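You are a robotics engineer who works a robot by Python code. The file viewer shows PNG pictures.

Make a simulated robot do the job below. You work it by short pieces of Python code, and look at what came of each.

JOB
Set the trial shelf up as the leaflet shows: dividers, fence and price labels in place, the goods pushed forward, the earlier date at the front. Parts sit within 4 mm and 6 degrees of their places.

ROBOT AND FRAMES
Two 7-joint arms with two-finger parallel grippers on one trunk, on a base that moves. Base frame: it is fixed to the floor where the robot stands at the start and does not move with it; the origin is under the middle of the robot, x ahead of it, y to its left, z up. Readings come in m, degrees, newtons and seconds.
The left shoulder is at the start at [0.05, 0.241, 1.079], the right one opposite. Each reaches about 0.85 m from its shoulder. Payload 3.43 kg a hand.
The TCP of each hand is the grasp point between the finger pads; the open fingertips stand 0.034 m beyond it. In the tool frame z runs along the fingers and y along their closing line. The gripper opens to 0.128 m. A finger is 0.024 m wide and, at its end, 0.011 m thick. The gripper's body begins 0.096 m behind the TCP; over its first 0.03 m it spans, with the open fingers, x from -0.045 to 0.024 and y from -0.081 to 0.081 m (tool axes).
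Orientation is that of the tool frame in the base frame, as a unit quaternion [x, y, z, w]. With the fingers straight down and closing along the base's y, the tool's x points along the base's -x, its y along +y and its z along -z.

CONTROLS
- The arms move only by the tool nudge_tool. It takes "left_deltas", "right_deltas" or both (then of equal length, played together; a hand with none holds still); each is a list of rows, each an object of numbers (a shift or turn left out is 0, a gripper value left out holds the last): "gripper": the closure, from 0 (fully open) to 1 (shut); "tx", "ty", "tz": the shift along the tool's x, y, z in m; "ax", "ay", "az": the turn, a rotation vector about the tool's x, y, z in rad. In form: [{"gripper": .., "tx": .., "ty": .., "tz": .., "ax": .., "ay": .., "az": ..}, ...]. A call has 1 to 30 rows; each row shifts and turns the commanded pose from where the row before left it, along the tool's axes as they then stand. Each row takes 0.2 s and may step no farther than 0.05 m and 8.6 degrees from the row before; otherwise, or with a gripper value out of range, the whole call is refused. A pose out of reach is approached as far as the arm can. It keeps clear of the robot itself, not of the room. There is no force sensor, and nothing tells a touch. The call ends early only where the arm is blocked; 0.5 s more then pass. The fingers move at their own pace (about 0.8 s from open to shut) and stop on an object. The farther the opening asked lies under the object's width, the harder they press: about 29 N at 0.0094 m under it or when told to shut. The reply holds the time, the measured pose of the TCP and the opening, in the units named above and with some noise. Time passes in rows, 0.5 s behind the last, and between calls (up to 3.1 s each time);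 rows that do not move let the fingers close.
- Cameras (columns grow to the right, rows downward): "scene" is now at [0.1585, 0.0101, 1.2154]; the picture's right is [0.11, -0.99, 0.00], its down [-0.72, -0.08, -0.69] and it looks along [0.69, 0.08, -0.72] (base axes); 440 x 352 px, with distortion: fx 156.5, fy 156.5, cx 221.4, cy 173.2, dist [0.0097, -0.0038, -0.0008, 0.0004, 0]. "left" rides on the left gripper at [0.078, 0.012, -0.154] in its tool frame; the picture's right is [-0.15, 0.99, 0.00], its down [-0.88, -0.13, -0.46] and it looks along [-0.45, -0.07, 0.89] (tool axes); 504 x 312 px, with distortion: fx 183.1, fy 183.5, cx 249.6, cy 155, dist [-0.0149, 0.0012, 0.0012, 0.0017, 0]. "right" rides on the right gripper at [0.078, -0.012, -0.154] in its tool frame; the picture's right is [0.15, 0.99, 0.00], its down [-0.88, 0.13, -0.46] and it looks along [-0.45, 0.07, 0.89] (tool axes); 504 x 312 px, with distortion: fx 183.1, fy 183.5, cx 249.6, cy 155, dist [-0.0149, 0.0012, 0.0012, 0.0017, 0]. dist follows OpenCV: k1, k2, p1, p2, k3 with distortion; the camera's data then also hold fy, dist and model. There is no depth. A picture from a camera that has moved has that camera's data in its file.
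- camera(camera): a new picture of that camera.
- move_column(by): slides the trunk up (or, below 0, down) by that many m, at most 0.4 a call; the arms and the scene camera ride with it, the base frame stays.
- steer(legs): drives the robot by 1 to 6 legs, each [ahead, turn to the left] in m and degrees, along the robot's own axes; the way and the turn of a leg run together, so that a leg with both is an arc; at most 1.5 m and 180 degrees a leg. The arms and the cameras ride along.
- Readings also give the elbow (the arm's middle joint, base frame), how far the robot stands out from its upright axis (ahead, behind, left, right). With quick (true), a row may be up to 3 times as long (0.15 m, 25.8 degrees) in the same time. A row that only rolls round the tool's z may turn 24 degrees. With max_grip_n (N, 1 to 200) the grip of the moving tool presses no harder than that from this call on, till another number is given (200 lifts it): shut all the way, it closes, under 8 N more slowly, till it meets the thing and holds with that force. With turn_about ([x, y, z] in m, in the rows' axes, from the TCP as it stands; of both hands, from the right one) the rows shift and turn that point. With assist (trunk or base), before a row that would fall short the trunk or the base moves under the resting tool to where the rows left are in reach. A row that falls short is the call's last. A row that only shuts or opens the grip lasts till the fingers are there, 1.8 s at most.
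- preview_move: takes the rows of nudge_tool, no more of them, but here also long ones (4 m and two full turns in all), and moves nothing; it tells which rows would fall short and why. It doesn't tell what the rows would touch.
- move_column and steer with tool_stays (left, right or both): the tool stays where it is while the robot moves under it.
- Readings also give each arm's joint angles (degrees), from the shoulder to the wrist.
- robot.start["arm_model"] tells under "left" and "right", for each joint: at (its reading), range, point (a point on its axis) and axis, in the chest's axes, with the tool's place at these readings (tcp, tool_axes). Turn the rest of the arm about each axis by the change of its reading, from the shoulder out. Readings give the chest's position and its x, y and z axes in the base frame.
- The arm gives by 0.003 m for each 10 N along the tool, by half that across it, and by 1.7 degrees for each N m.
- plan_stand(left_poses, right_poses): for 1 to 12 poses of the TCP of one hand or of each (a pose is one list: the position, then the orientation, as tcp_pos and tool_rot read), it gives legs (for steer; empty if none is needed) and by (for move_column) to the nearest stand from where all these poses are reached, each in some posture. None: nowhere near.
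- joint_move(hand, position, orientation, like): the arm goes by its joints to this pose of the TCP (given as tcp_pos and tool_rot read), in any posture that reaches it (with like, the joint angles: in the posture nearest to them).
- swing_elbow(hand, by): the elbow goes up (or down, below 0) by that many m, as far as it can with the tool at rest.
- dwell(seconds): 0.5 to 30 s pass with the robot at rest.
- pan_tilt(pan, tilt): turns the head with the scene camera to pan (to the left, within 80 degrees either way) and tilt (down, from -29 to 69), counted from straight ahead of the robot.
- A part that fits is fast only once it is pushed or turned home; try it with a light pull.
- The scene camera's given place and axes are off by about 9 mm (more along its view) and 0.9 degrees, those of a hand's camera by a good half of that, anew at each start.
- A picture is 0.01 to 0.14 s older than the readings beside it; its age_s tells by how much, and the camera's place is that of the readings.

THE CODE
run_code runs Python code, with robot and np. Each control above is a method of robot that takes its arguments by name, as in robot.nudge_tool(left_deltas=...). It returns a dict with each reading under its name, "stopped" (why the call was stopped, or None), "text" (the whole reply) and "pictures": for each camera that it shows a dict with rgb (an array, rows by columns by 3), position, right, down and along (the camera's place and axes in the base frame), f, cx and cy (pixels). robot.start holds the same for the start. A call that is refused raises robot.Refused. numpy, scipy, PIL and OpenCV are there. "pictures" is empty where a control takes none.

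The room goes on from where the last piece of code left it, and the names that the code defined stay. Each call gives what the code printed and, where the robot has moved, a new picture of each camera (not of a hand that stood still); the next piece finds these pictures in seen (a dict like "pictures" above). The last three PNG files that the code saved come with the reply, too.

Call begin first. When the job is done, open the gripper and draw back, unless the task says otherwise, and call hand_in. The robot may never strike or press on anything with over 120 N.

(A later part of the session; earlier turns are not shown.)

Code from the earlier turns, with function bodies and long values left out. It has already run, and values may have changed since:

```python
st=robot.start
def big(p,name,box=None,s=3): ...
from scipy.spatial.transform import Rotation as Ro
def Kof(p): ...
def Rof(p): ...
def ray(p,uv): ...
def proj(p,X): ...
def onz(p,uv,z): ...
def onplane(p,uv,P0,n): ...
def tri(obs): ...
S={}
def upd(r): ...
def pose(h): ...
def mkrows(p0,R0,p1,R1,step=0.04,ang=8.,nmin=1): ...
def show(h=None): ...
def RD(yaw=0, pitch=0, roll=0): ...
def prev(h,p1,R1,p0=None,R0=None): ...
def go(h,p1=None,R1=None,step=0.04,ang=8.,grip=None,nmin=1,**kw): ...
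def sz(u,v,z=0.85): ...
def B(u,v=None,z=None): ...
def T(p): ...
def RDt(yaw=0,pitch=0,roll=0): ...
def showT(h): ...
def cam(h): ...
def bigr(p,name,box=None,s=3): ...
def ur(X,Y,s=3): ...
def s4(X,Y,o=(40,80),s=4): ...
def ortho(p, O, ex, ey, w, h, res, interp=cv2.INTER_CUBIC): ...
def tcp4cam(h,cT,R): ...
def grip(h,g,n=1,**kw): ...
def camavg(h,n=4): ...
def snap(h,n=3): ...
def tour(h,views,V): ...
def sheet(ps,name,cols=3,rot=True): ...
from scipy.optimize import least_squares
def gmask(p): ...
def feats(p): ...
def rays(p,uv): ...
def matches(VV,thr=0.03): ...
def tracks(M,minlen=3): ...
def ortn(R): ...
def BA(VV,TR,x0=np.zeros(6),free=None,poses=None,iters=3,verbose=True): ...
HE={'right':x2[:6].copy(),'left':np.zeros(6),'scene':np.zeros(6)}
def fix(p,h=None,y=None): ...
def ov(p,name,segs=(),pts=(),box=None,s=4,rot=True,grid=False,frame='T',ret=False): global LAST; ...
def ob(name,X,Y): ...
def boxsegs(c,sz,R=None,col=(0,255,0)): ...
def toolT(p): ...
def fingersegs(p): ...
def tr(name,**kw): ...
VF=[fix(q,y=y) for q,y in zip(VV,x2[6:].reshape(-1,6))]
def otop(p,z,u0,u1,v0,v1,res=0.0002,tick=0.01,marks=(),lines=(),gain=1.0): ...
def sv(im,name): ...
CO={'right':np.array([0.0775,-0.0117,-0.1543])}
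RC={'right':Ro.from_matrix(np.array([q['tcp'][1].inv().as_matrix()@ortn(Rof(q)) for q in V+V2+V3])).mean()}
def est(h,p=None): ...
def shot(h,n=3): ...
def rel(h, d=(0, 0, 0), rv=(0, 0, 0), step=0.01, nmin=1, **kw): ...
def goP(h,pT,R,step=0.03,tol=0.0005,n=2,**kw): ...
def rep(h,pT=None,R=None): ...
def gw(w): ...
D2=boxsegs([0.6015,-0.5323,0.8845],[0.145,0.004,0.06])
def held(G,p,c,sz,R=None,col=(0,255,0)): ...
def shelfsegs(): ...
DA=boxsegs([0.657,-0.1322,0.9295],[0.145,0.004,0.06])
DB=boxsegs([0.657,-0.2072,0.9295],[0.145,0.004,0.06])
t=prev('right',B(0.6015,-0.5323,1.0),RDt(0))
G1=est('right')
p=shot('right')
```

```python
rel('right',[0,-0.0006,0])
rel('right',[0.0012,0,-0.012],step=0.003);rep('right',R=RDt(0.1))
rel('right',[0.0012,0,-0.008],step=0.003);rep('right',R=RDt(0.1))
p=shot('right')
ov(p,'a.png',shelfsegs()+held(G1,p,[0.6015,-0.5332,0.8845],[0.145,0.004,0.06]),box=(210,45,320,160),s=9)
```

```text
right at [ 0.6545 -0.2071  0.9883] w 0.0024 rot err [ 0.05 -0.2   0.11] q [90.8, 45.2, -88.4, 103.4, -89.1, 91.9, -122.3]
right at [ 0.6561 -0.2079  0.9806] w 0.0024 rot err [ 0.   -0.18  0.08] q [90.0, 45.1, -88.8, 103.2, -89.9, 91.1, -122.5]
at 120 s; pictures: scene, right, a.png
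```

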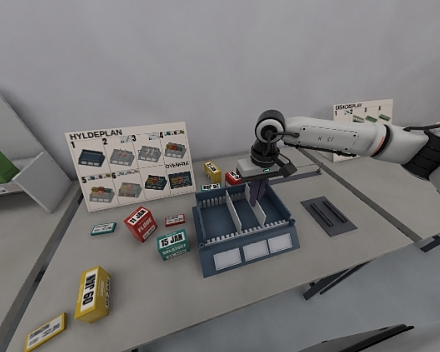

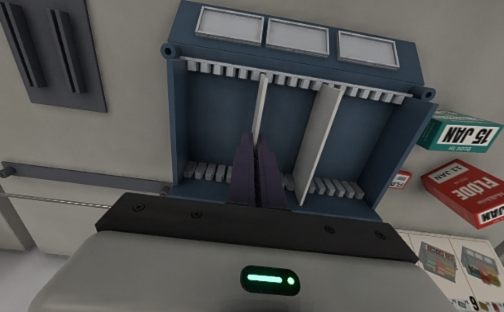

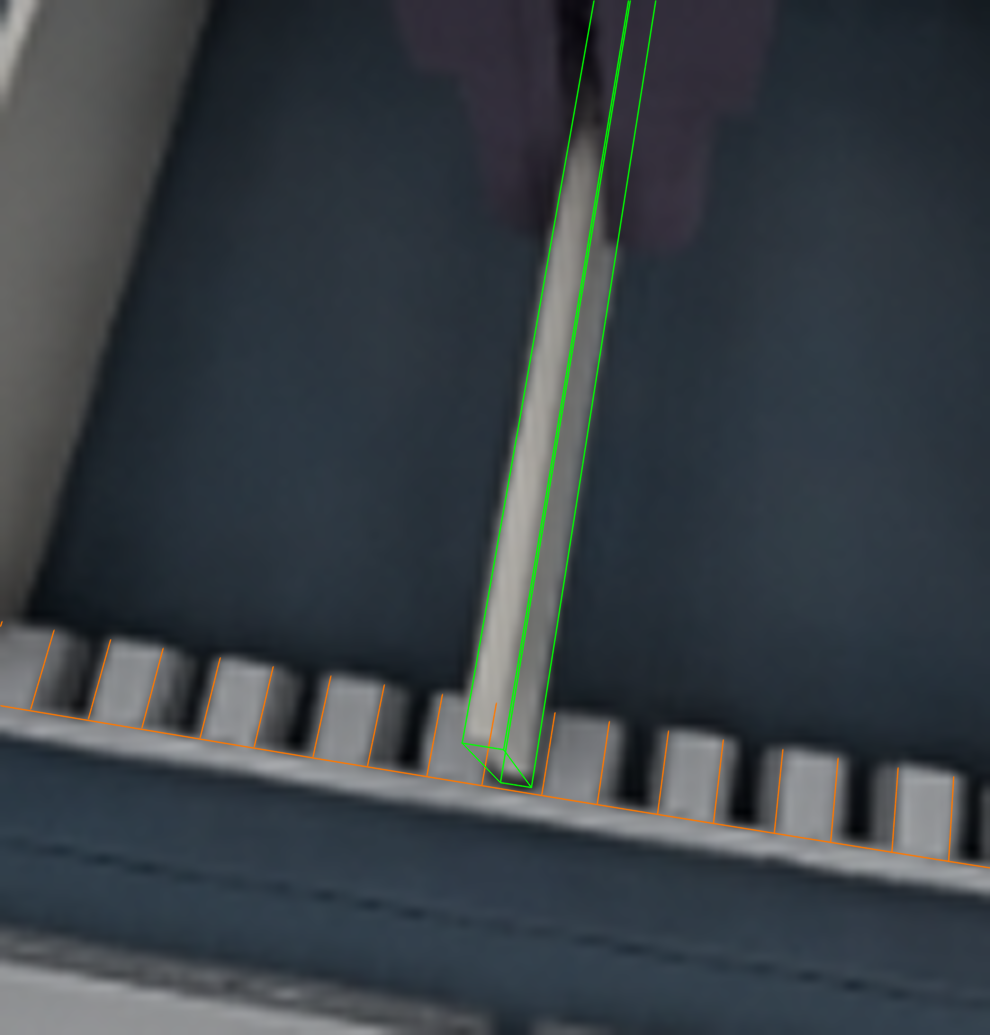

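```python
rel('right',[0.0003,0,-0.008],step=0.002);rep('right')
rel('right',[0,0,-0.007],step=0.002);rep('right')
rel('right',[0,0,-0.005],step=0.0015);rep('right')
z=T(est('right')[0])[2]
if z<0.967:
    rel('right',[0,0,0.003],step=0.0015);rep('right')
    grip('right',gw(0.035),2)
    rel('right',[0,0,0.08],step=0.02)
    grip('right',0)
p=shot('right')
ov(p,'a.png',shelfsegs()+DA+DB,box=(190,45,360,200),s=7)
```

```text
right at [ 0.6557 -0.207   0.972 ] w 0.0024 q [89.1, 45.1, -89.2, 103.2, -90.7, 90.2, -122.5]
right at [ 0.6567 -0.2076  0.9645] w 0.0024 q [88.5, 45.1, -89.5, 103.0, -91.3, 89.6, -122.7]
right at [ 0.6574 -0.2075  0.9648] w 0.0024 q [88.4, 44.9, -89.5, 102.7, -91.3, 89.6, -122.8]
right at [ 0.6574 -0.2075  0.9647] w 0.0024 q [88.4, 44.9, -89.5, 102.8, -91.3, 89.7, -122.8]
at 128 s; pictures: scene, right, a.png
```

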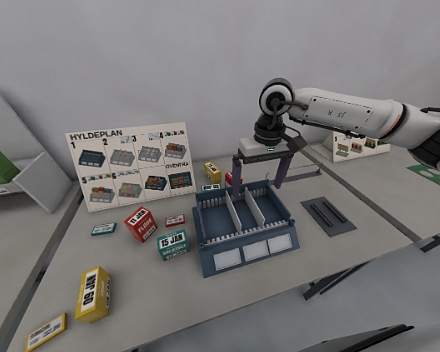

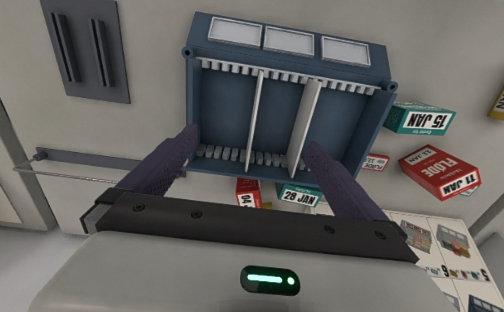

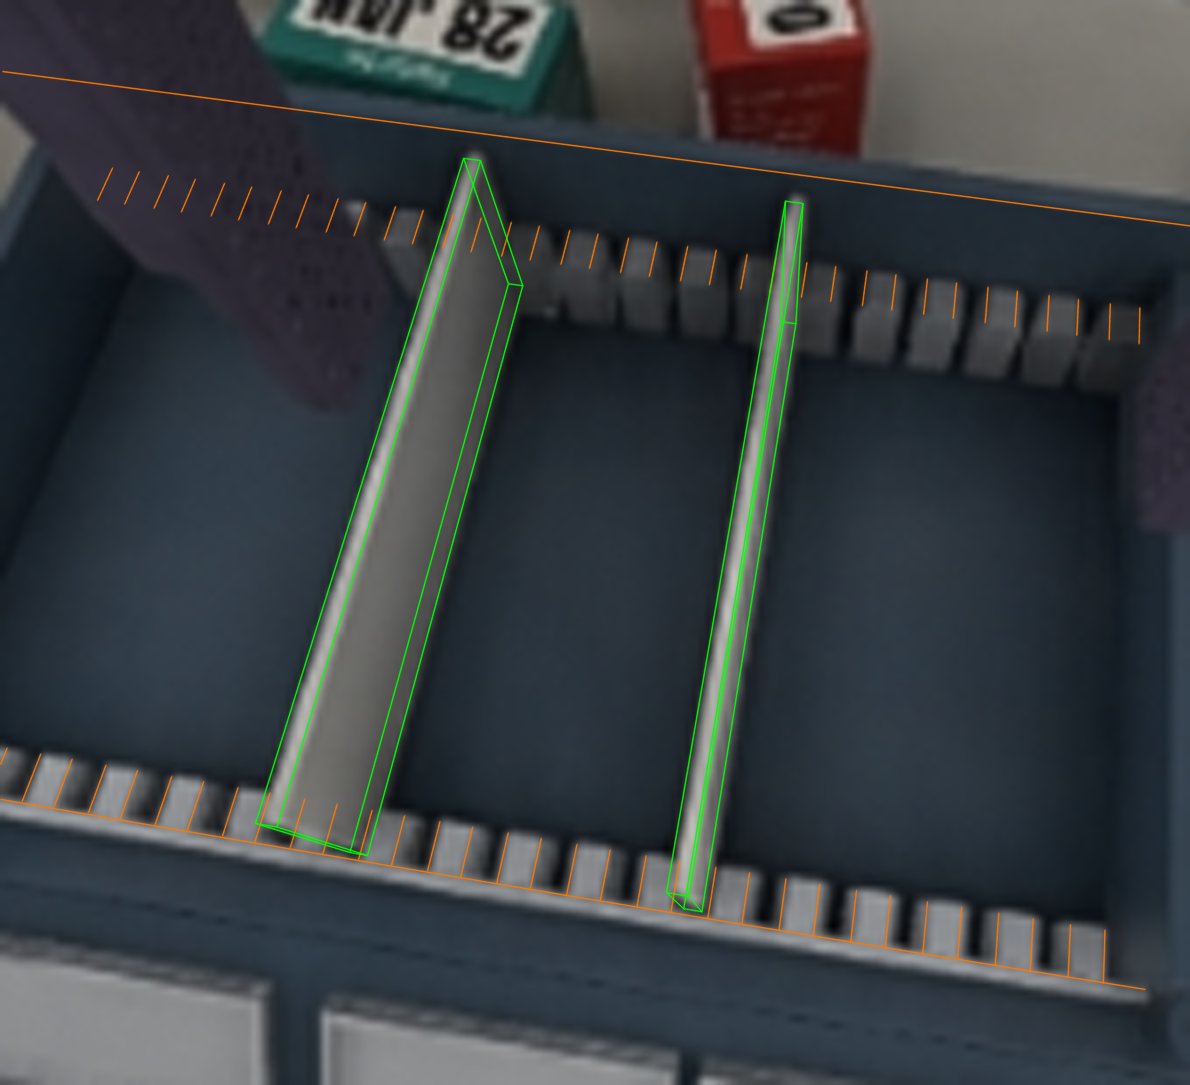

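```python
def tour2(h,views):
    out=[]
    for (u,v,z,y,pi,ro) in views:
        t=prev(h,B(u,v,z),RDt(y,pi,ro))
        if 'every' not in t: print((u,v,z,y,pi,ro),t[:200]);continue
        go(h,B(u,v,z),RDt(y,pi,ro)); out.append(shot(h))
    return out
F=tour2('right',[(0.72,-0.40,1.03,-10,10,0),(0.76,-0.49,1.02,-30,15,0),(0.76,-0.45,1.02,-90,0,10),(0.72,-0.58,1.0,-60,15,0),(0.74,-0.50,1.0,-170,-10,0)])
sheet(F,'a.png');showT('right')
```

```text
off by [ 0.0013  0.003  -0.0013] 0.2604291018367803
off by [-0.0027 -0.0016  0.0023] 0.33172155251677893
right T [ 0.7389 -0.4994  0.9997] x [0.971 0.162 0.174] z [ 0.172  0.025 -0.985] w 0.1277 q [85.9, 63.4, -80.1, 69.4, -93.3, 85.3, -4.3] el [ 0.399 -0.511  1.209] chestz 1.215
at 138 s; pictures: scene, right, a.png
```

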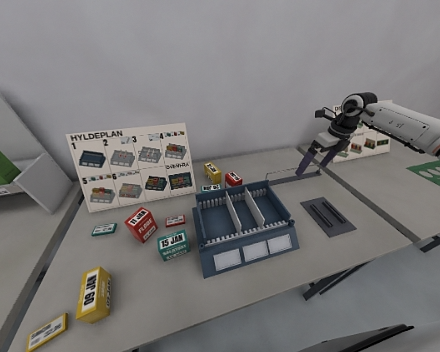

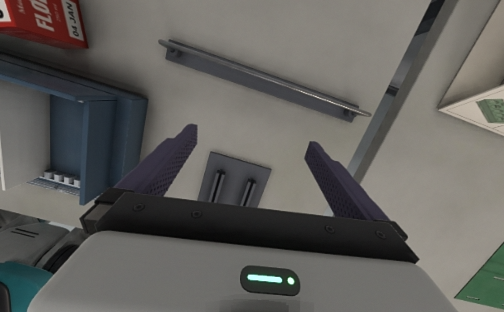

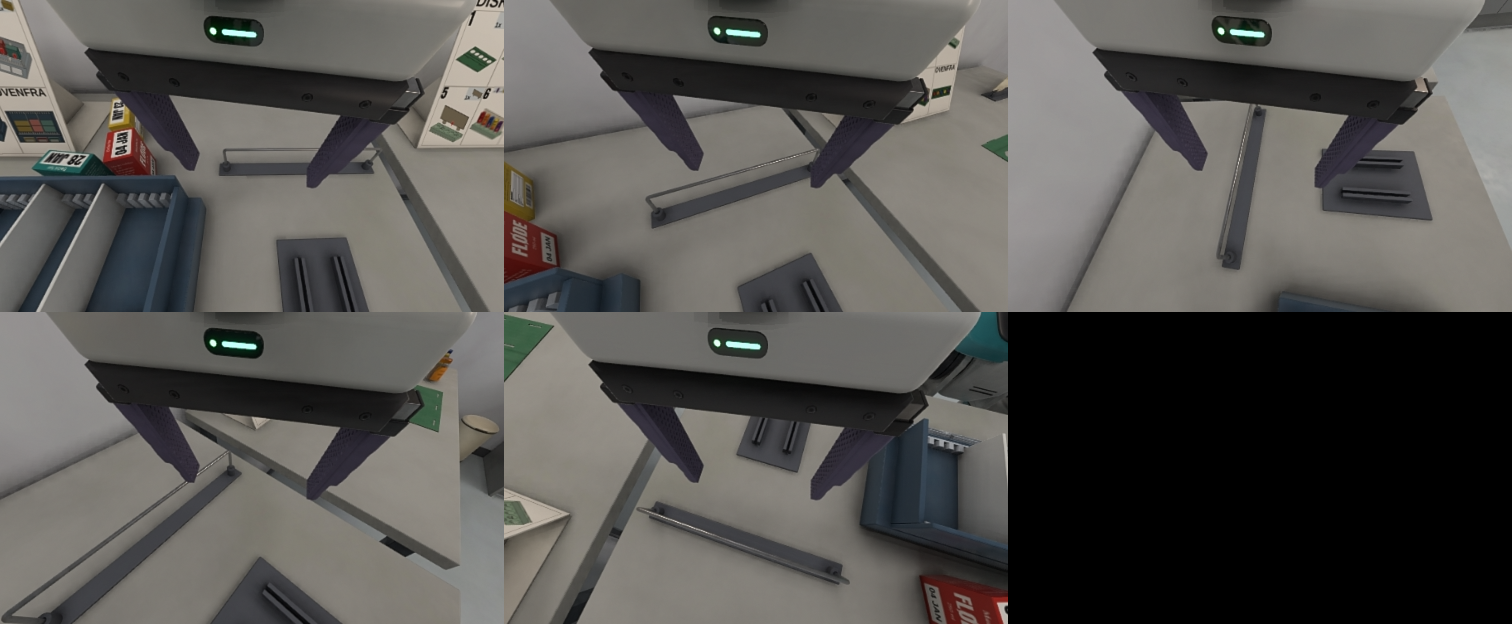

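```python
def multi(name,items,s=8,half=22,cols=4,segs=(),pts=(),gain=1.0):
    ims=[];cs=[]
    for p,X in items:
        uv=proj(p,B(X))[0];H,W=p['rgb'].shape[:2]
        x0=int(np.clip(uv[0]-half,0,W-2*half));y0=int(np.clip(uv[1]-half,0,H-2*half))
        im=ov(p,None,segs,pts,box=(x0,y0,x0+2*half,y0+2*half),s=s,ret=True,rot=(H==312))
        ims.append(np.clip(im*float(gain),0,255).astype('u1'));cs.append(LAST)
    n=len(ims)
    while len(ims)%cols: ims.append(np.zeros_like(ims[0]))
    sv(np.vstack([np.hstack(ims[i:i+cols]) for i in range(0,len(ims),cols)]),name)
    MULTI[name]=(cs,cols,2*half*s)
MULTI={}
def mo(name,X,Y):
    cs,cols,w=MULTI[name];return ob(cs[int(Y//w)*cols+int(X//w)],X%w,Y%w)
def mtr(label,name,*xy):
    X,e=tri([mo(name,*a) for a in xy]);print(label,T(X),[tuple(x.tolist()) for x in e]);return T(X)
FL=[0.82,-0.37,0.89];FR=[0.82,-0.67,0.89]
multi('a.png',[(q,FL) for q in (F[0],F[1],F[2],F[4])]+[(q,FR) for q in (F[0],F[3],F[2],F[4])],gain=1.5,half=24)
```

```text
at 138 s; pictures: a.png
```

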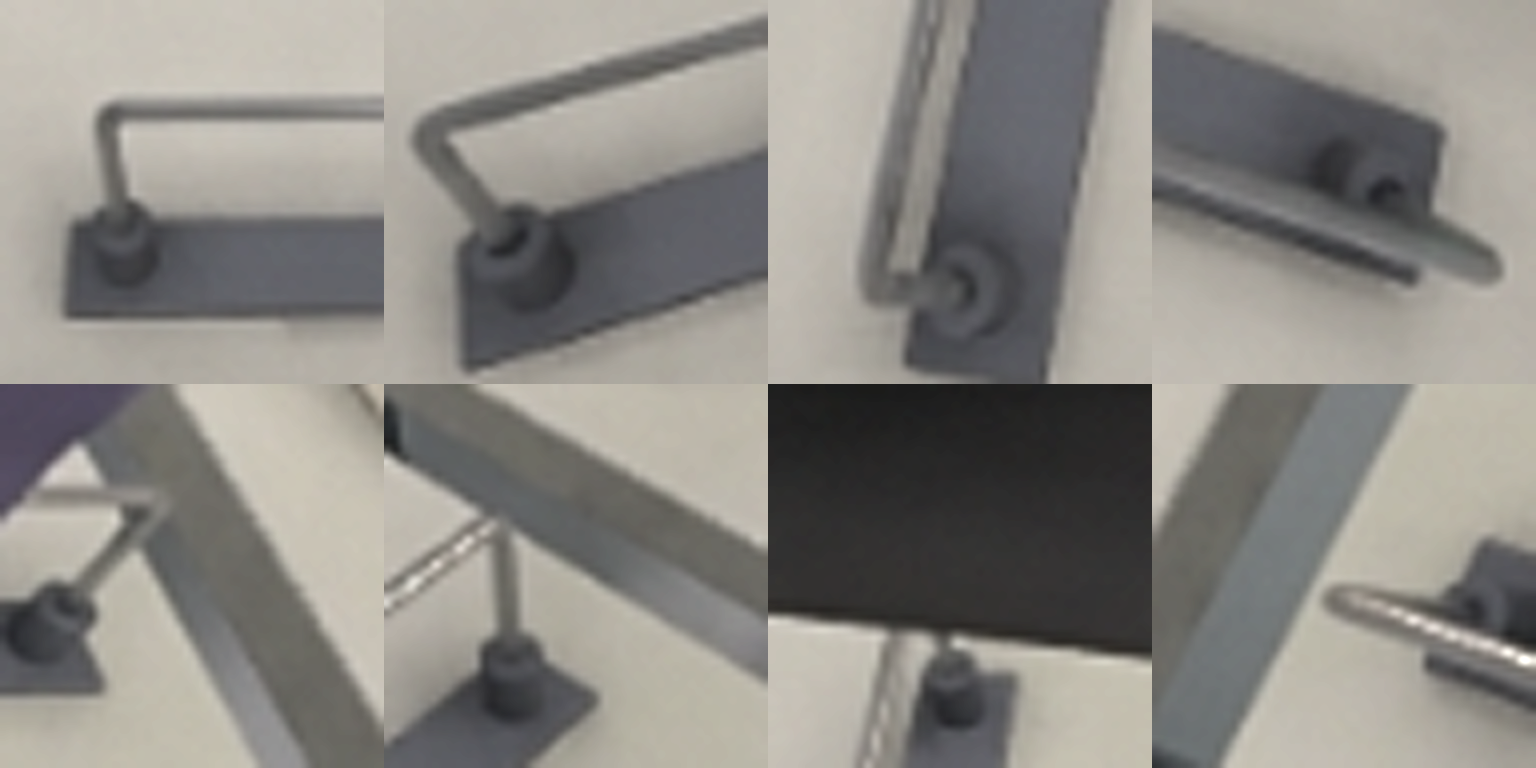

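```python
mtr('L corner','a.png',(108,112),(428,134),(877,287),(1485,266))
mtr('R corner','a.png',(160,499),(502,526),(1340,600))
mtr('L sock','a.png',(121,224),(508,240),(960,292),(1385,193))
mtr('R sock','a.png',(67,603),(511,652),(1473,606))
mtr('L plate','a.png',(65,316),(465,372),(1047,383),(1445,130))
SL=[0.577,-0.0124,0.922];SR=[0.5774,-0.3107,0.922]
multi('b.png',[(q,SL) for q in (VF[0],VF[3],VF[4],VF[-1],p)]+[(q,SR) for q in (VF[0],VF[3],VF[7],VF[-1],VF[13])],gain=1.8,half=12,s=13,cols=5)
```

```text
L corner [ 0.8216 -0.3536  0.9149] [(-0.1, -0.4), (0.0, -0.1), (0.7, 0.5), (-0.6, -0.0)]
R corner [ 0.8222 -0.6499  0.915 ] [(-0.1, -0.2), (0.3, -0.0), (0.2, 0.0)]
L sock [ 0.821  -0.3529  0.8725] [(-0.2, -0.1), (-0.1, -0.5), (0.2, 0.4), (-0.7, -0.5)]
R sock [ 0.8197 -0.6478  0.8767] [(-0.5, 0.1), (0.0, -0.2), (-0.3, -0.3)]
L plate [ 0.807  -0.3376  0.8525] [(-0.1, 0.2), (-0.1, -0.1), (0.7, -0.6), (0.4, 0.8)]
at 138 s; pictures: b.png
```

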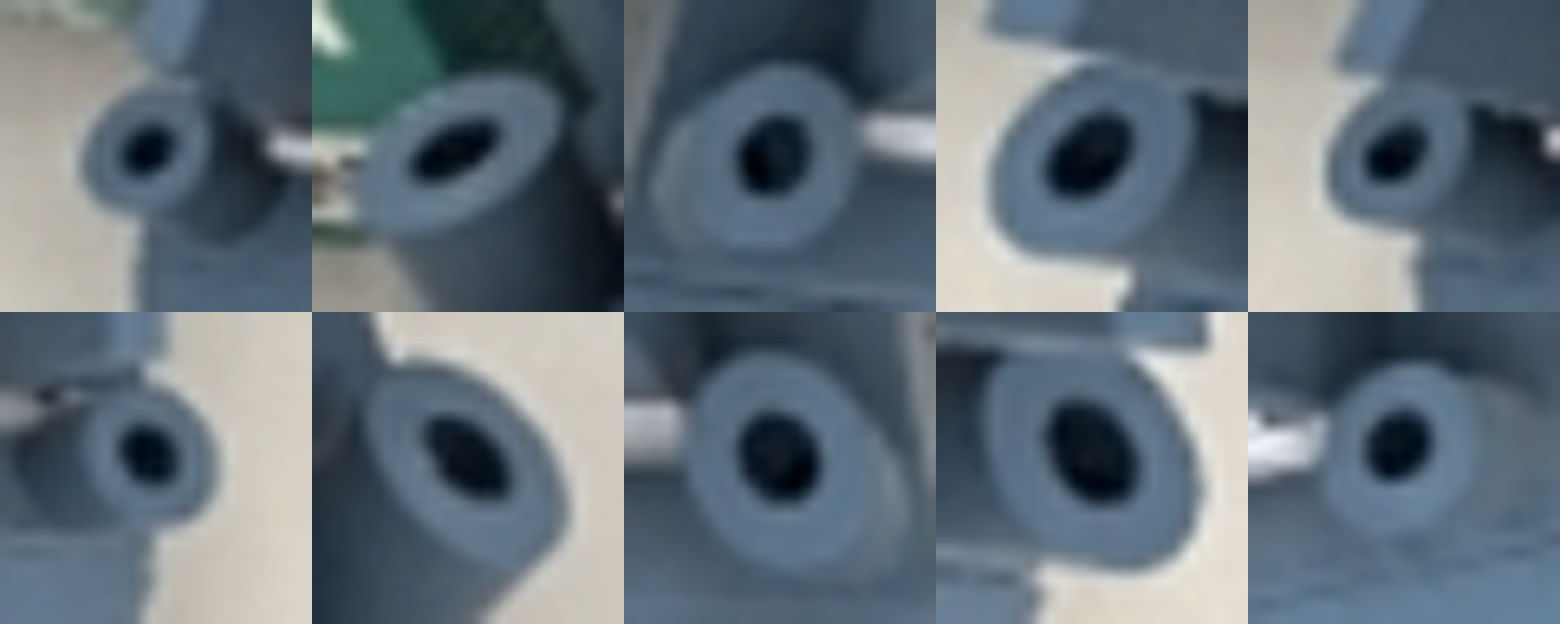

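```python
SL=mtr('SL','b.png',(148,153),(455,152),(773,155),(1088,155),(1394,155))
SR=mtr('SR','b.png',(150,456),(468,458),(779,458),(1093,453),(1398,447))
print(SL-SR,(SL+SR)/2)
a=[otop(q,0.915,0.80,0.845,-0.66,-0.34,gain=1.3) for q in (F[4],F[2],F[0])]
b=np.hstack([otop(VF[4],0.9215,0.555,0.60,-0.092,0.068,gain=1.6,marks=[SL[:2]]),otop(VF[7],0.9215,0.555,0.60,-0.39,-0.23,gain=1.6,marks=[SR[:2]])])
sv(np.vstack(a+[b]),'a.png')
```

```text
SL [ 0.5764 -0.0131  0.9217] [(0.0, 0.2), (-0.3, -0.0), (0.0, -0.1), (-0.3, -0.2), (0.3, 0.1)]
SR [ 0.5773 -0.3115  0.9221] [(-0.1, 0.2), (0.0, 0.2), (-0.2, -0.2), (0.3, 0.1), (0.1, -0.3)]
[-0.0008  0.2984 -0.0004] [ 0.5768 -0.1623  0.9219]
at 138 s; pictures: a.png
```

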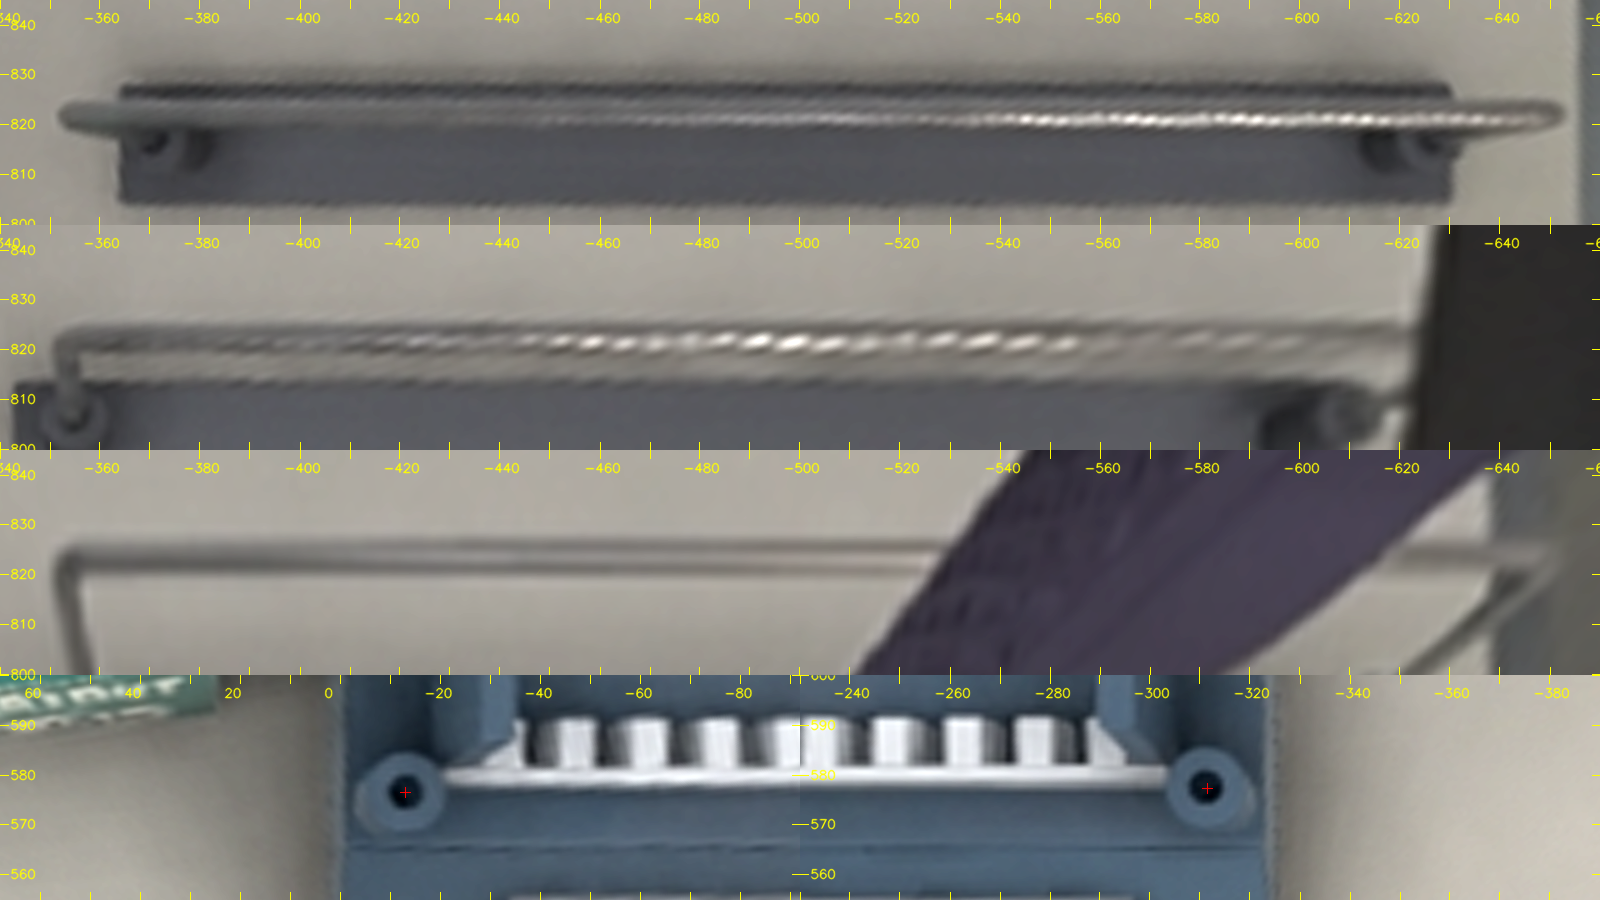

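```python
VL=[]
tour('left',[(0.45,0.36,1.15,-60,0,0),(0.42,0.30,1.06,-90,0,-20),(0.56,0.25,1.05,-45,0,0),(0.62,0.20,1.04,-10,10,0),(0.68,0.14,1.04,-10,35,0),(0.64,0.10,1.04,-90,0,0),(0.60,0.16,1.05,-150,0,0),(0.62,0.02,1.04,-60,25,0),(0.66,0.2,1.05,-30,0,25)],VL)
sheet(VL,'a.png');showT('left')
```

```text
(0.45, 0.36, 1.15, -60, 0, 0) left hand would fall short: row 2, 3, 4, 5, 6, 7, 8 (row 2: joint 6, 7 at its end (1 is at the shoulder); short by 0.01 m and 4.0 degrees; another posture of the arm reaches the last pose; with assist
(0.42, 0.3, 1.06, -90, 0, -20) left hand would fall short: row 2, 3, 4, 5, 6, 7, 8, 9, 10, 11 (row 2: joint 6, 7 at its end (1 is at the shoulder); short by 0.025 m and 9.0 degrees; another posture of the arm reaches the last pose;
off by [-0.0001 -0.0029  0.0024] 0.16099553521796475
(0.64, 0.1, 1.04, -90, 0, 0) left hand would fall short: row 8, 9, 10, 11 (row 8: joint 1, 7 at its end (1 is at the shoulder); short by 0.003 m and 6.0 degrees; another posture of the arm reaches the last pose; with assist the r
(0.6, 0.16, 1.05, -150, 0, 0) left hand would fall short: row 7, 8, 9, 10, 11, 12, 13, 14, 15, 16, 17 (row 7: joint 7 at its end (1 is at the shoulder); short by 0.003 m and 5.0 degrees; another posture of the arm reaches the last
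(0.66, 0.2, 1.05, -30, 0, 25) left hand would fall short: row 6 (row 6: joint 1, 2 at its end (1 is at the shoulder); short by 0.019 m and 6.0 degrees; another posture of the arm reaches the last pose; with assist the robot looks 
left T [0.6203 0.0229 1.0401] x [-0.457  0.784 -0.419] z [ 0.21  -0.363 -0.908] w 0.1278 q [-64.5, 147.1, 69.6, 117.9, -83.6, 52.2, -155.9] el [0.496 0.39  1.326] chestz 1.2149
at 146 s; pictures: scene, left, a.png
```

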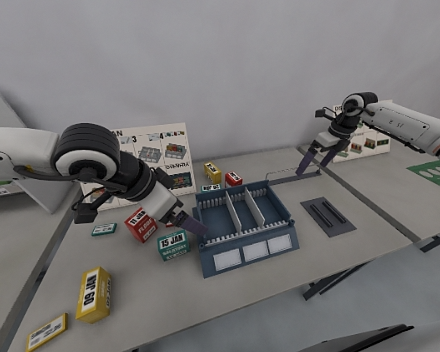

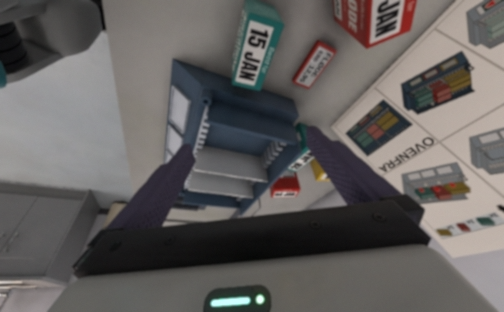

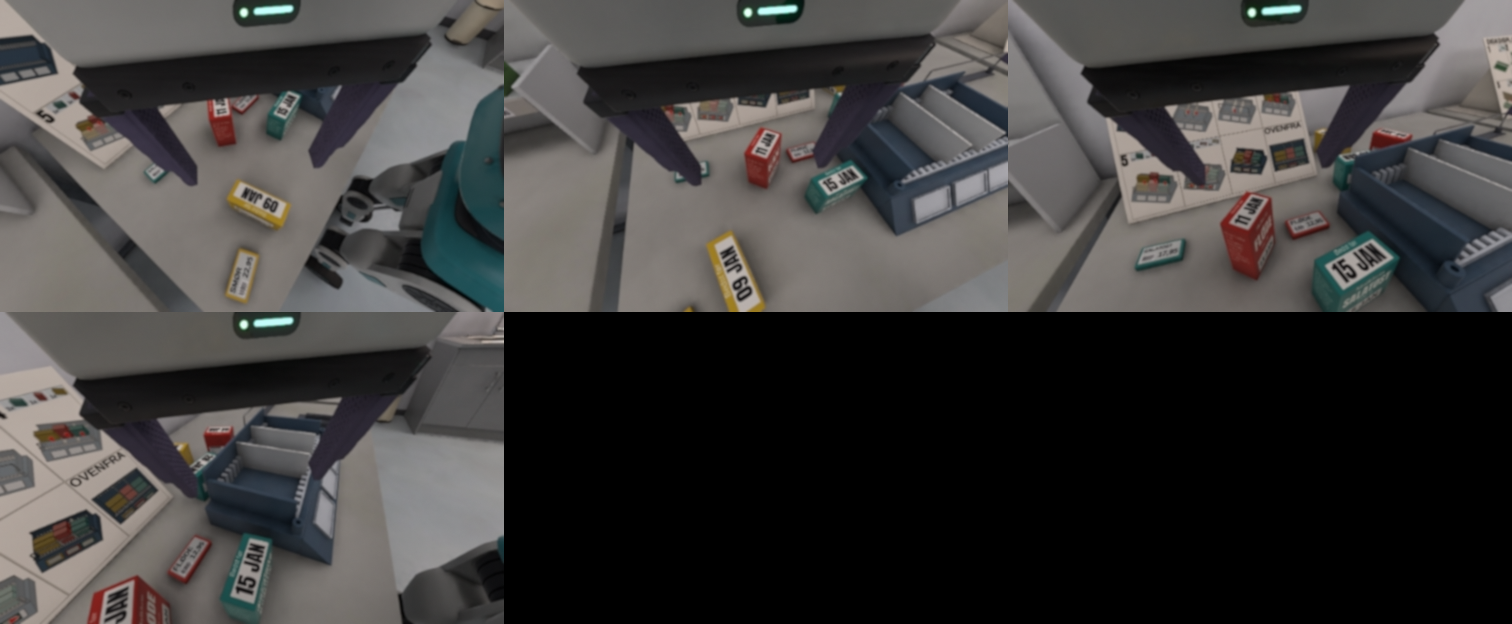

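```python
AM=st['arm_model']
def fk(h,q):
    m=AM[h];R=Ro.identity();t=np.zeros(3);el=None
    for i in range(7):
        a=np.array(m['axis'][i]);a=a/np.linalg.norm(a);pt=np.array(m['point'][i])
        Ri=Ro.from_rotvec(a*np.radians(q[i]-m['at'][i]))
        if i==3: el=R.apply(pt)+t
        t=t+R.apply(pt-Ri.apply(pt));R=R*Ri
    return R.apply(m['tcp'])+t,R*Ro.from_matrix(np.array(m['tool_axes']).T),el
def chest(): return np.array(S['chest position']),Ro.from_matrix(np.array(S['chest axes']).T)
def fkT(h,q):
    c,Rc=chest();p,R,e=fk(h,q);return T(c+Rc.apply(p)),Rc*R,T(c+Rc.apply(e))
def ik(h,pT,R,q0,elz=None):
    rng=np.array(AM[h]['range']);mid=rng.mean(1);half=(rng[:,1]-rng[:,0])/2
    def f(q):
        p,Rr,e=fkT(h,q)
        return np.r_[(p-pT)*1000,np.degrees((Rr*R.inv()).as_rotvec())*3,((q-mid)/half)**3*1.0,[] if elz is None else [(e[2]-elz)*30]]
    r=least_squares(f,np.clip(q0,rng[:,0]+1,rng[:,1]-1),bounds=(rng[:,0],rng[:,1]),max_nfev=60)
    return r.x,np.linalg.norm(r.fun[:6]),np.min(np.minimum(r.x-rng[:,0],rng[:,1]-r.x))
for h in('left','right'): print(fkT(h,S[h+'_joint angles'])[0],T(S[h+'_tcp_pos']))
def iks(h,pT,R,n=12):
    rng=np.array(AM[h]['range']);rs=np.random.RandomState(0);out=[]
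    for i in range(n):
        q,e,m=ik(h,np.array(pT),R,rs.uniform(rng[:,0],rng[:,1]))
        if e<1 and not any(np.abs(q-o[0]).max()<8 for o in out): out.append((q,m));print(q.round(0),round(m),fkT(h,q)[2].round(3))
    return out
o=iks('left',[0.58,0.15,1.05],RDt(0))
```

```text
[0.6195 0.022  1.0402] [0.6203 0.0229 1.0401]
[ 0.7403 -0.4979  1.0008] [ 0.7392 -0.4996  0.9998]
[ 112.   42. -101.  118.  -74.   86. -106.] 26 [0.478 0.433 1.301]
at 146 s; pictures: none, as the robot has not moved
```

```python
print(prev('left',B(0.56,0.22,1.14),RDt(-20,20,0)))
go('left',B(0.56,0.22,1.14),RDt(-20,20,0))
showT('left')
q,e,m=ik('left',np.array([0.56,0.26,1.14]),RDt(0),o[0][0]);print(q,e,m)
try:
    r=upd(robot.joint_move(hand='left',position=B(0.56,0.26,1.14).tolist(),orientation=RDt(0).as_quat().tolist(),like=q.tolist()));print(r['stopped'])
except robot.Refused as ex: print(ex)
showT('left')
```

```text
every row is in reach
left T [0.5589 0.2187 1.1393] x [-0.88   0.322 -0.35 ] z [ 0.325 -0.13  -0.937] w 0.1278 q [-33.5, 114.9, 63.2, 133.9, -70.8, 78.8, -134.5] el [0.34  0.513 1.333] chestz 1.2126
[ 125.5018   60.8621  -99.1037  117.4283  -64.4676  101.5307 -121.7624] 0.0032813137109181253 13.469275283176188
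None
left T [0.5598 0.2606 1.1401] x [-1.     0.006 -0.002] z [ 0.002 -0.    -1.   ] w 0.1278 q [120.8, 61.4, -94.0, 117.9, -65.9, 103.0, -121.0] el [0.397 0.501 1.302] chestz 1.2167
at 154 s; pictures: scene, left
```

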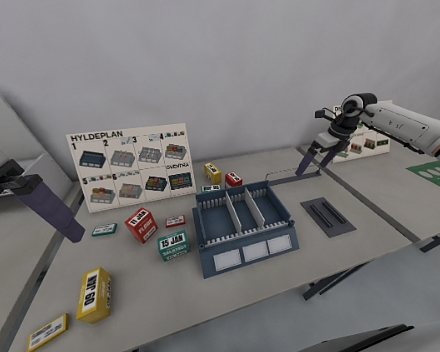

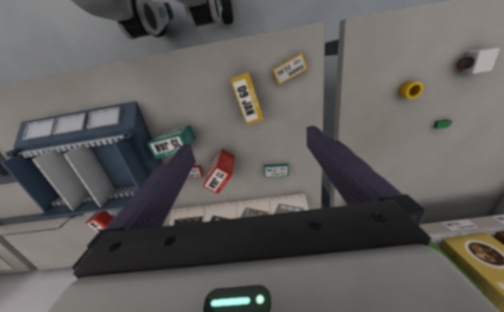

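```python
tour('left',[(0.56,0.30,1.03,0,0,0),(0.68,0.22,1.04,0,0,0),(0.64,0.18,1.04,90,0,0),(0.60,0.16,1.04,170,0,0),(0.64,0.10,1.04,45,0,0),(0.66,0.02,1.04,0,10,-20),(0.66,0.24,1.05,0,10,25),(0.66,-0.08,1.04,0,0,0)],VL)
sheet(VL[4:],'a.png');showT('left')
ML=matches(VL);TL=tracks(ML);print(len(ML),len(TL))
xl1,_=BA(VL,TL)
xl,XL=BA(VL,TL,xl1,free=(0.001,0.002));print((xl[6:].reshape(-1,6)*1000).round(2))
```

```text
off by [-0.0018 -0.0014 -0.0023] 0.3775311612717252
off by [0.0012 0.002  0.0024] 0.39401831195918413
off by [ 0.0003 -0.003  -0.002 ] 0.5004060564696421
off by [ 0.0001  0.0037 -0.0009] 0.5174993419570464
left T [ 0.6606 -0.0758  1.0398] x [-1.     0.008  0.   ] z [-0.    -0.004 -1.   ] w 0.1278 q [101.4, -2.2, -93.4, 70.4, -77.9, 90.1, -107.6] el [0.553 0.208 1.27 ] chestz 1.2093
2343 254
n 443 of 1176 rms 0.38942349097475387 t [-0.7996 -2.185  -5.1843] r [0.2136 0.5399 0.258 ] sd [0.171  0.3024 0.1435 0.8524 0.5201 0.3561]
n 774 of 1176 rms 0.23866324412987144 t [ 0.0779 -2.3166 -5.0646] r [0.2091 0.3798 0.2449] sd [0.2473 0.4565 0.5497 0.6517 0.7357 0.9749]
[[-0.1   0.22 -0.82  0.2   0.76 -0.22]
 [ 0.03 -0.96  0.17 -0.36  1.25  0.11]
 [ 0.04 -0.36 -2.36  0.73 -0.6   0.03]
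 [-0.38  0.04  1.05 -0.28 -0.06  0.04]
 [ 0.18  0.78  0.47  0.05 -0.5  -0.58]
 [-1.39  0.18  0.    0.7  -0.41  0.5 ]
 [-0.05 -0.36 -0.4  -0.47  0.45  0.24]
 [ 0.   -0.24  0.22  0.18 -0.26 -0.82]
 [ 0.7   0.41 -0.1   0.87  0.01 -0.02]
 [ 0.63  0.26  0.04 -0.75 -0.67  0.9 ]
 [ 0.51 -0.08  0.29  0.26 -0.71  1.67]
 [-0.56  0.02  0.18 -0.76  1.19 -1.7 ]]
at 175 s; pictures: scene, left, a.png
```

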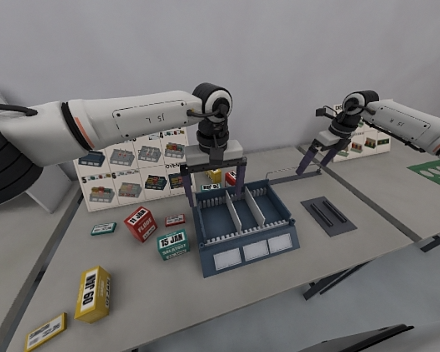

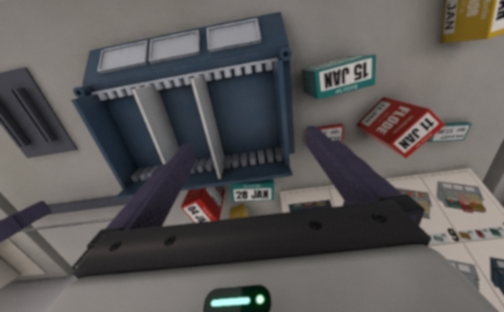

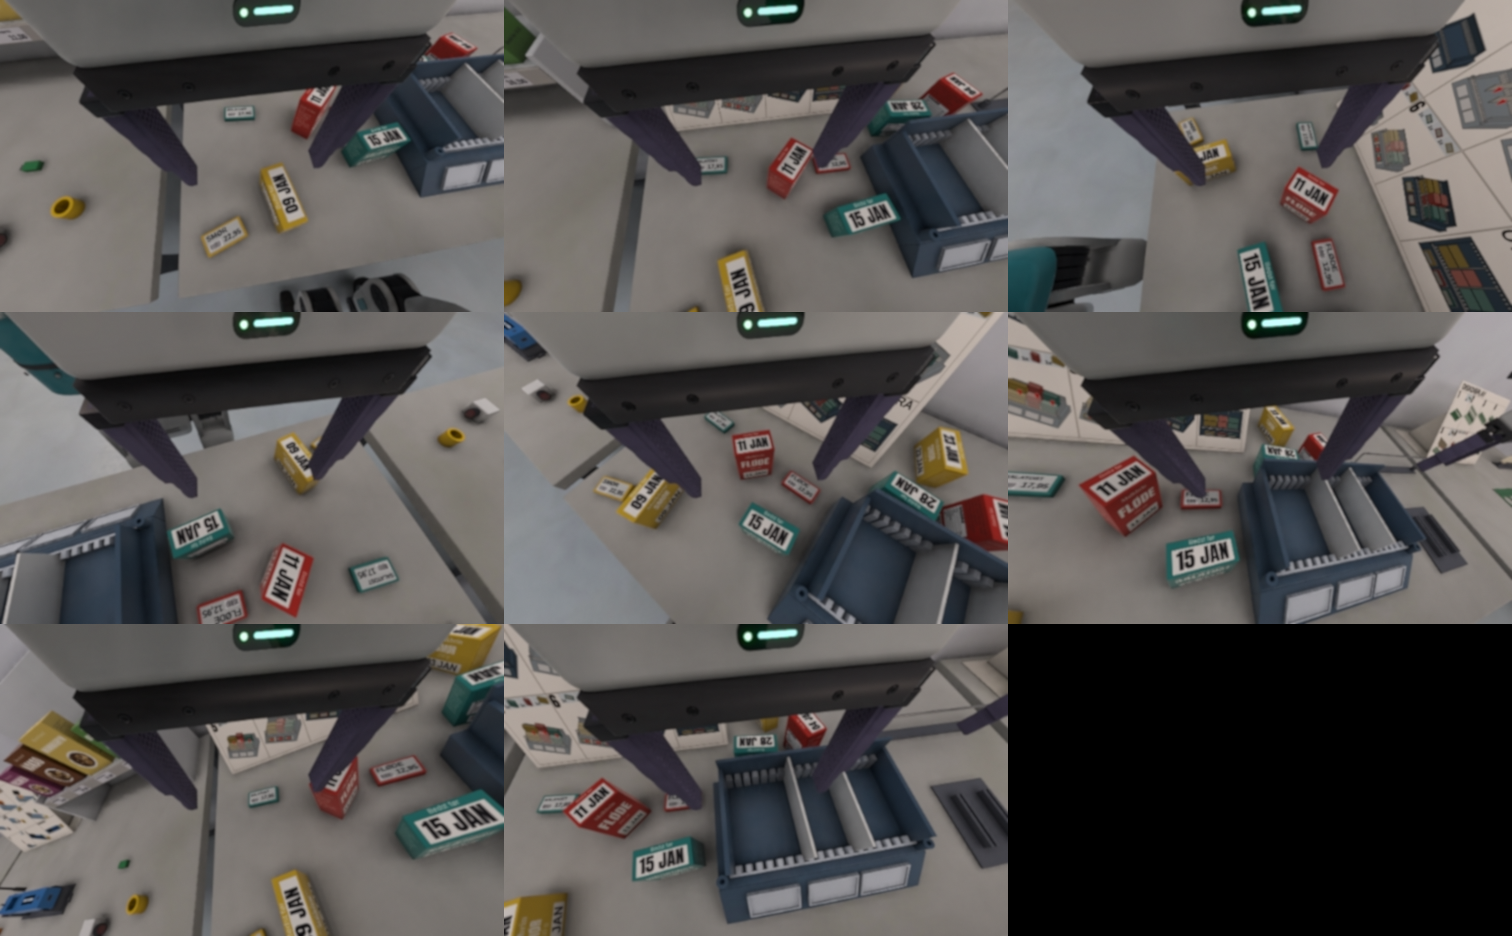

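```python
HE['left']=xl[:6].copy()
offs=[q['tcp'][1].inv().apply(q['position']-q['tcp'][0]) for q in VL];print(np.mean(offs,0),np.std(offs,0))
CO['left']=np.mean(offs,0)
RC['left']=Ro.from_matrix(np.array([q['tcp'][1].inv().as_matrix()@ortn(Rof(q)) for q in VL])).mean()
VLF=[fix(q,y=y) for q,y in zip(VL,xl[6:].reshape(-1,6))]
q=VLF[-1]
ov(q,'a.png',shelfsegs()+DA+DB+fingersegs(q),pts=[SL,SR],box=(65,10,345,210),s=5)
multi('b.png',[(q,SL) for q in (VLF[5],VLF[7],VLF[8],VLF[9],VLF[11])],gain=1.8,half=12,s=13,cols=5,pts=[SL])
```

```text
[ 0.0776  0.0115 -0.1536] [0.0011 0.0011 0.0011]
at 175 s; pictures: a.png, b.png
```

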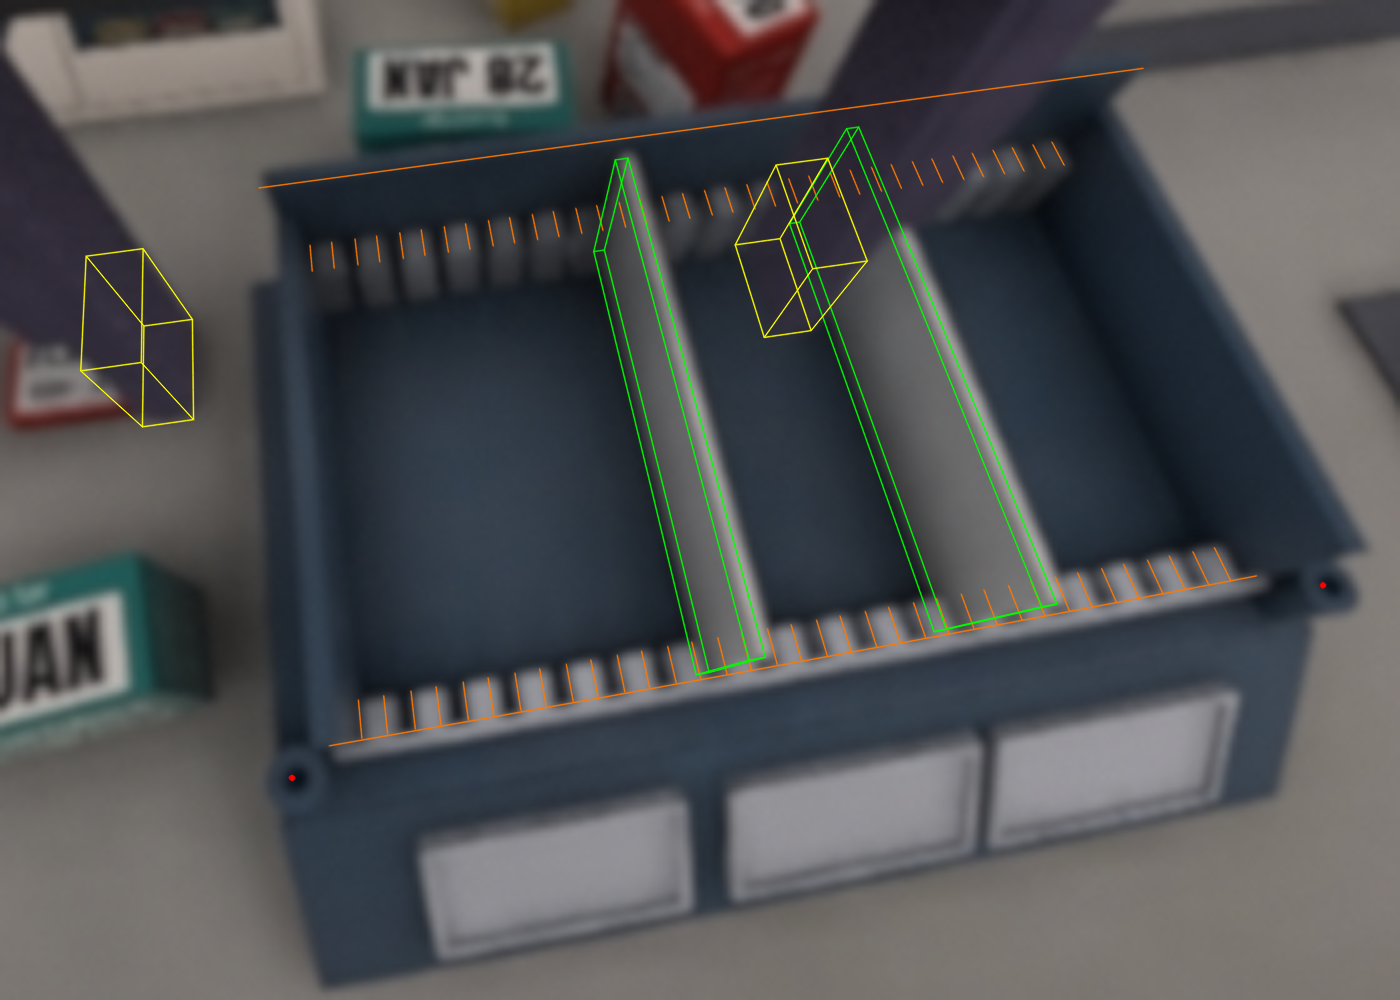

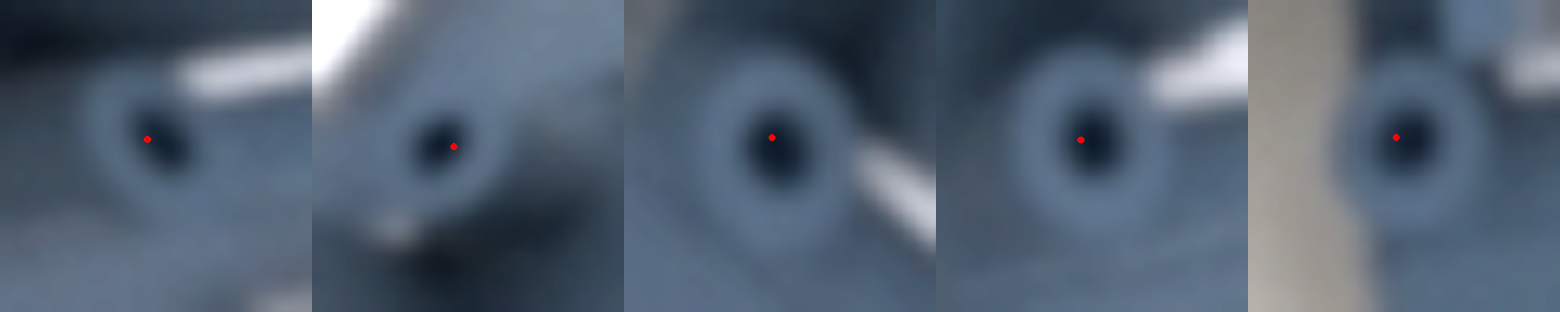

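```python
go('left',B(0.55,0.25,1.10),RDt(0))
bar=np.array([0.8220,-0.502,0.9145])
for ro in (0,8,12,16):
    R=RDt(-90,0,ro);tp=bar-T(R.apply([0,0,0.022]))
    q,e,m=ik('right',tp,R,S['right_joint angles']);print(ro,q.round(0),round(e,2),round(m))
```

```text
off by [-0.0013 -0.0041  0.0005] 0.2292895836015704
0 [  86.   27.  -81.    8.  -97.   84. -110.] 12.89 6
8 [  85.   39.  -88.   29.  -90.   78. -101.] 0.01 27
12 [ 84.  46. -87.  41. -91.  74. -96.] 0.0 39
16 [ 82.  51. -85.  50. -93.  70. -92.] 0.0 45
at 177 s; pictures: scene, left
```

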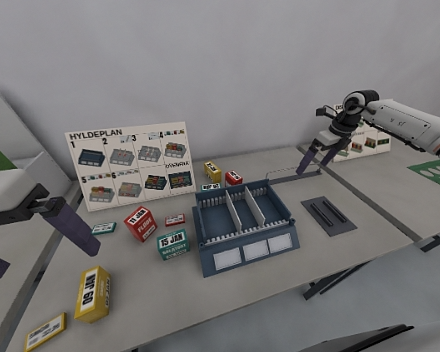

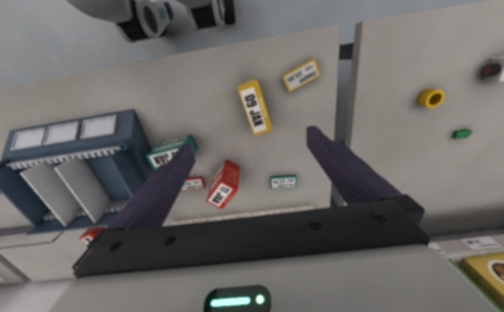

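```python
RF=RDt(-90,0,12);zF=T(RF.apply([0,0,1]));tpF=bar-0.022*zF
print(prev('right',B(tpF-0.05*zF),RF))
go('right',B(tpF-0.07*zF),RF,grip=gw(0.03))
goP('right',tpF-0.025*zF,RF,step=0.015)
def fencesegs(c,R=Ro.identity(),Lg=0.06,col=(0,255,0)):
    a=c+R.apply([0,0.1492,0]);b=c+R.apply([0,-0.1492,0]);d=R.apply([0,0,-Lg])
    return [(a,b,col),(a,a+d,col),(b,b+d,col)]
p=shot('right')
ov(p,'a.png',fencesegs(bar)+fingersegs(p),box=(170,0,330,215),s=5)
```

```text
every row is in reach
right at [ 0.8127 -0.5016  0.9605] w 0.0303 err mm [0.5 0.4 0. ] rot err [ 0.23 -0.04 -0.14] q [83.8, 48.3, -79.7, 45.4, -96.0, 79.1, -93.8]
at 181 s; pictures: scene, right, a.png
```

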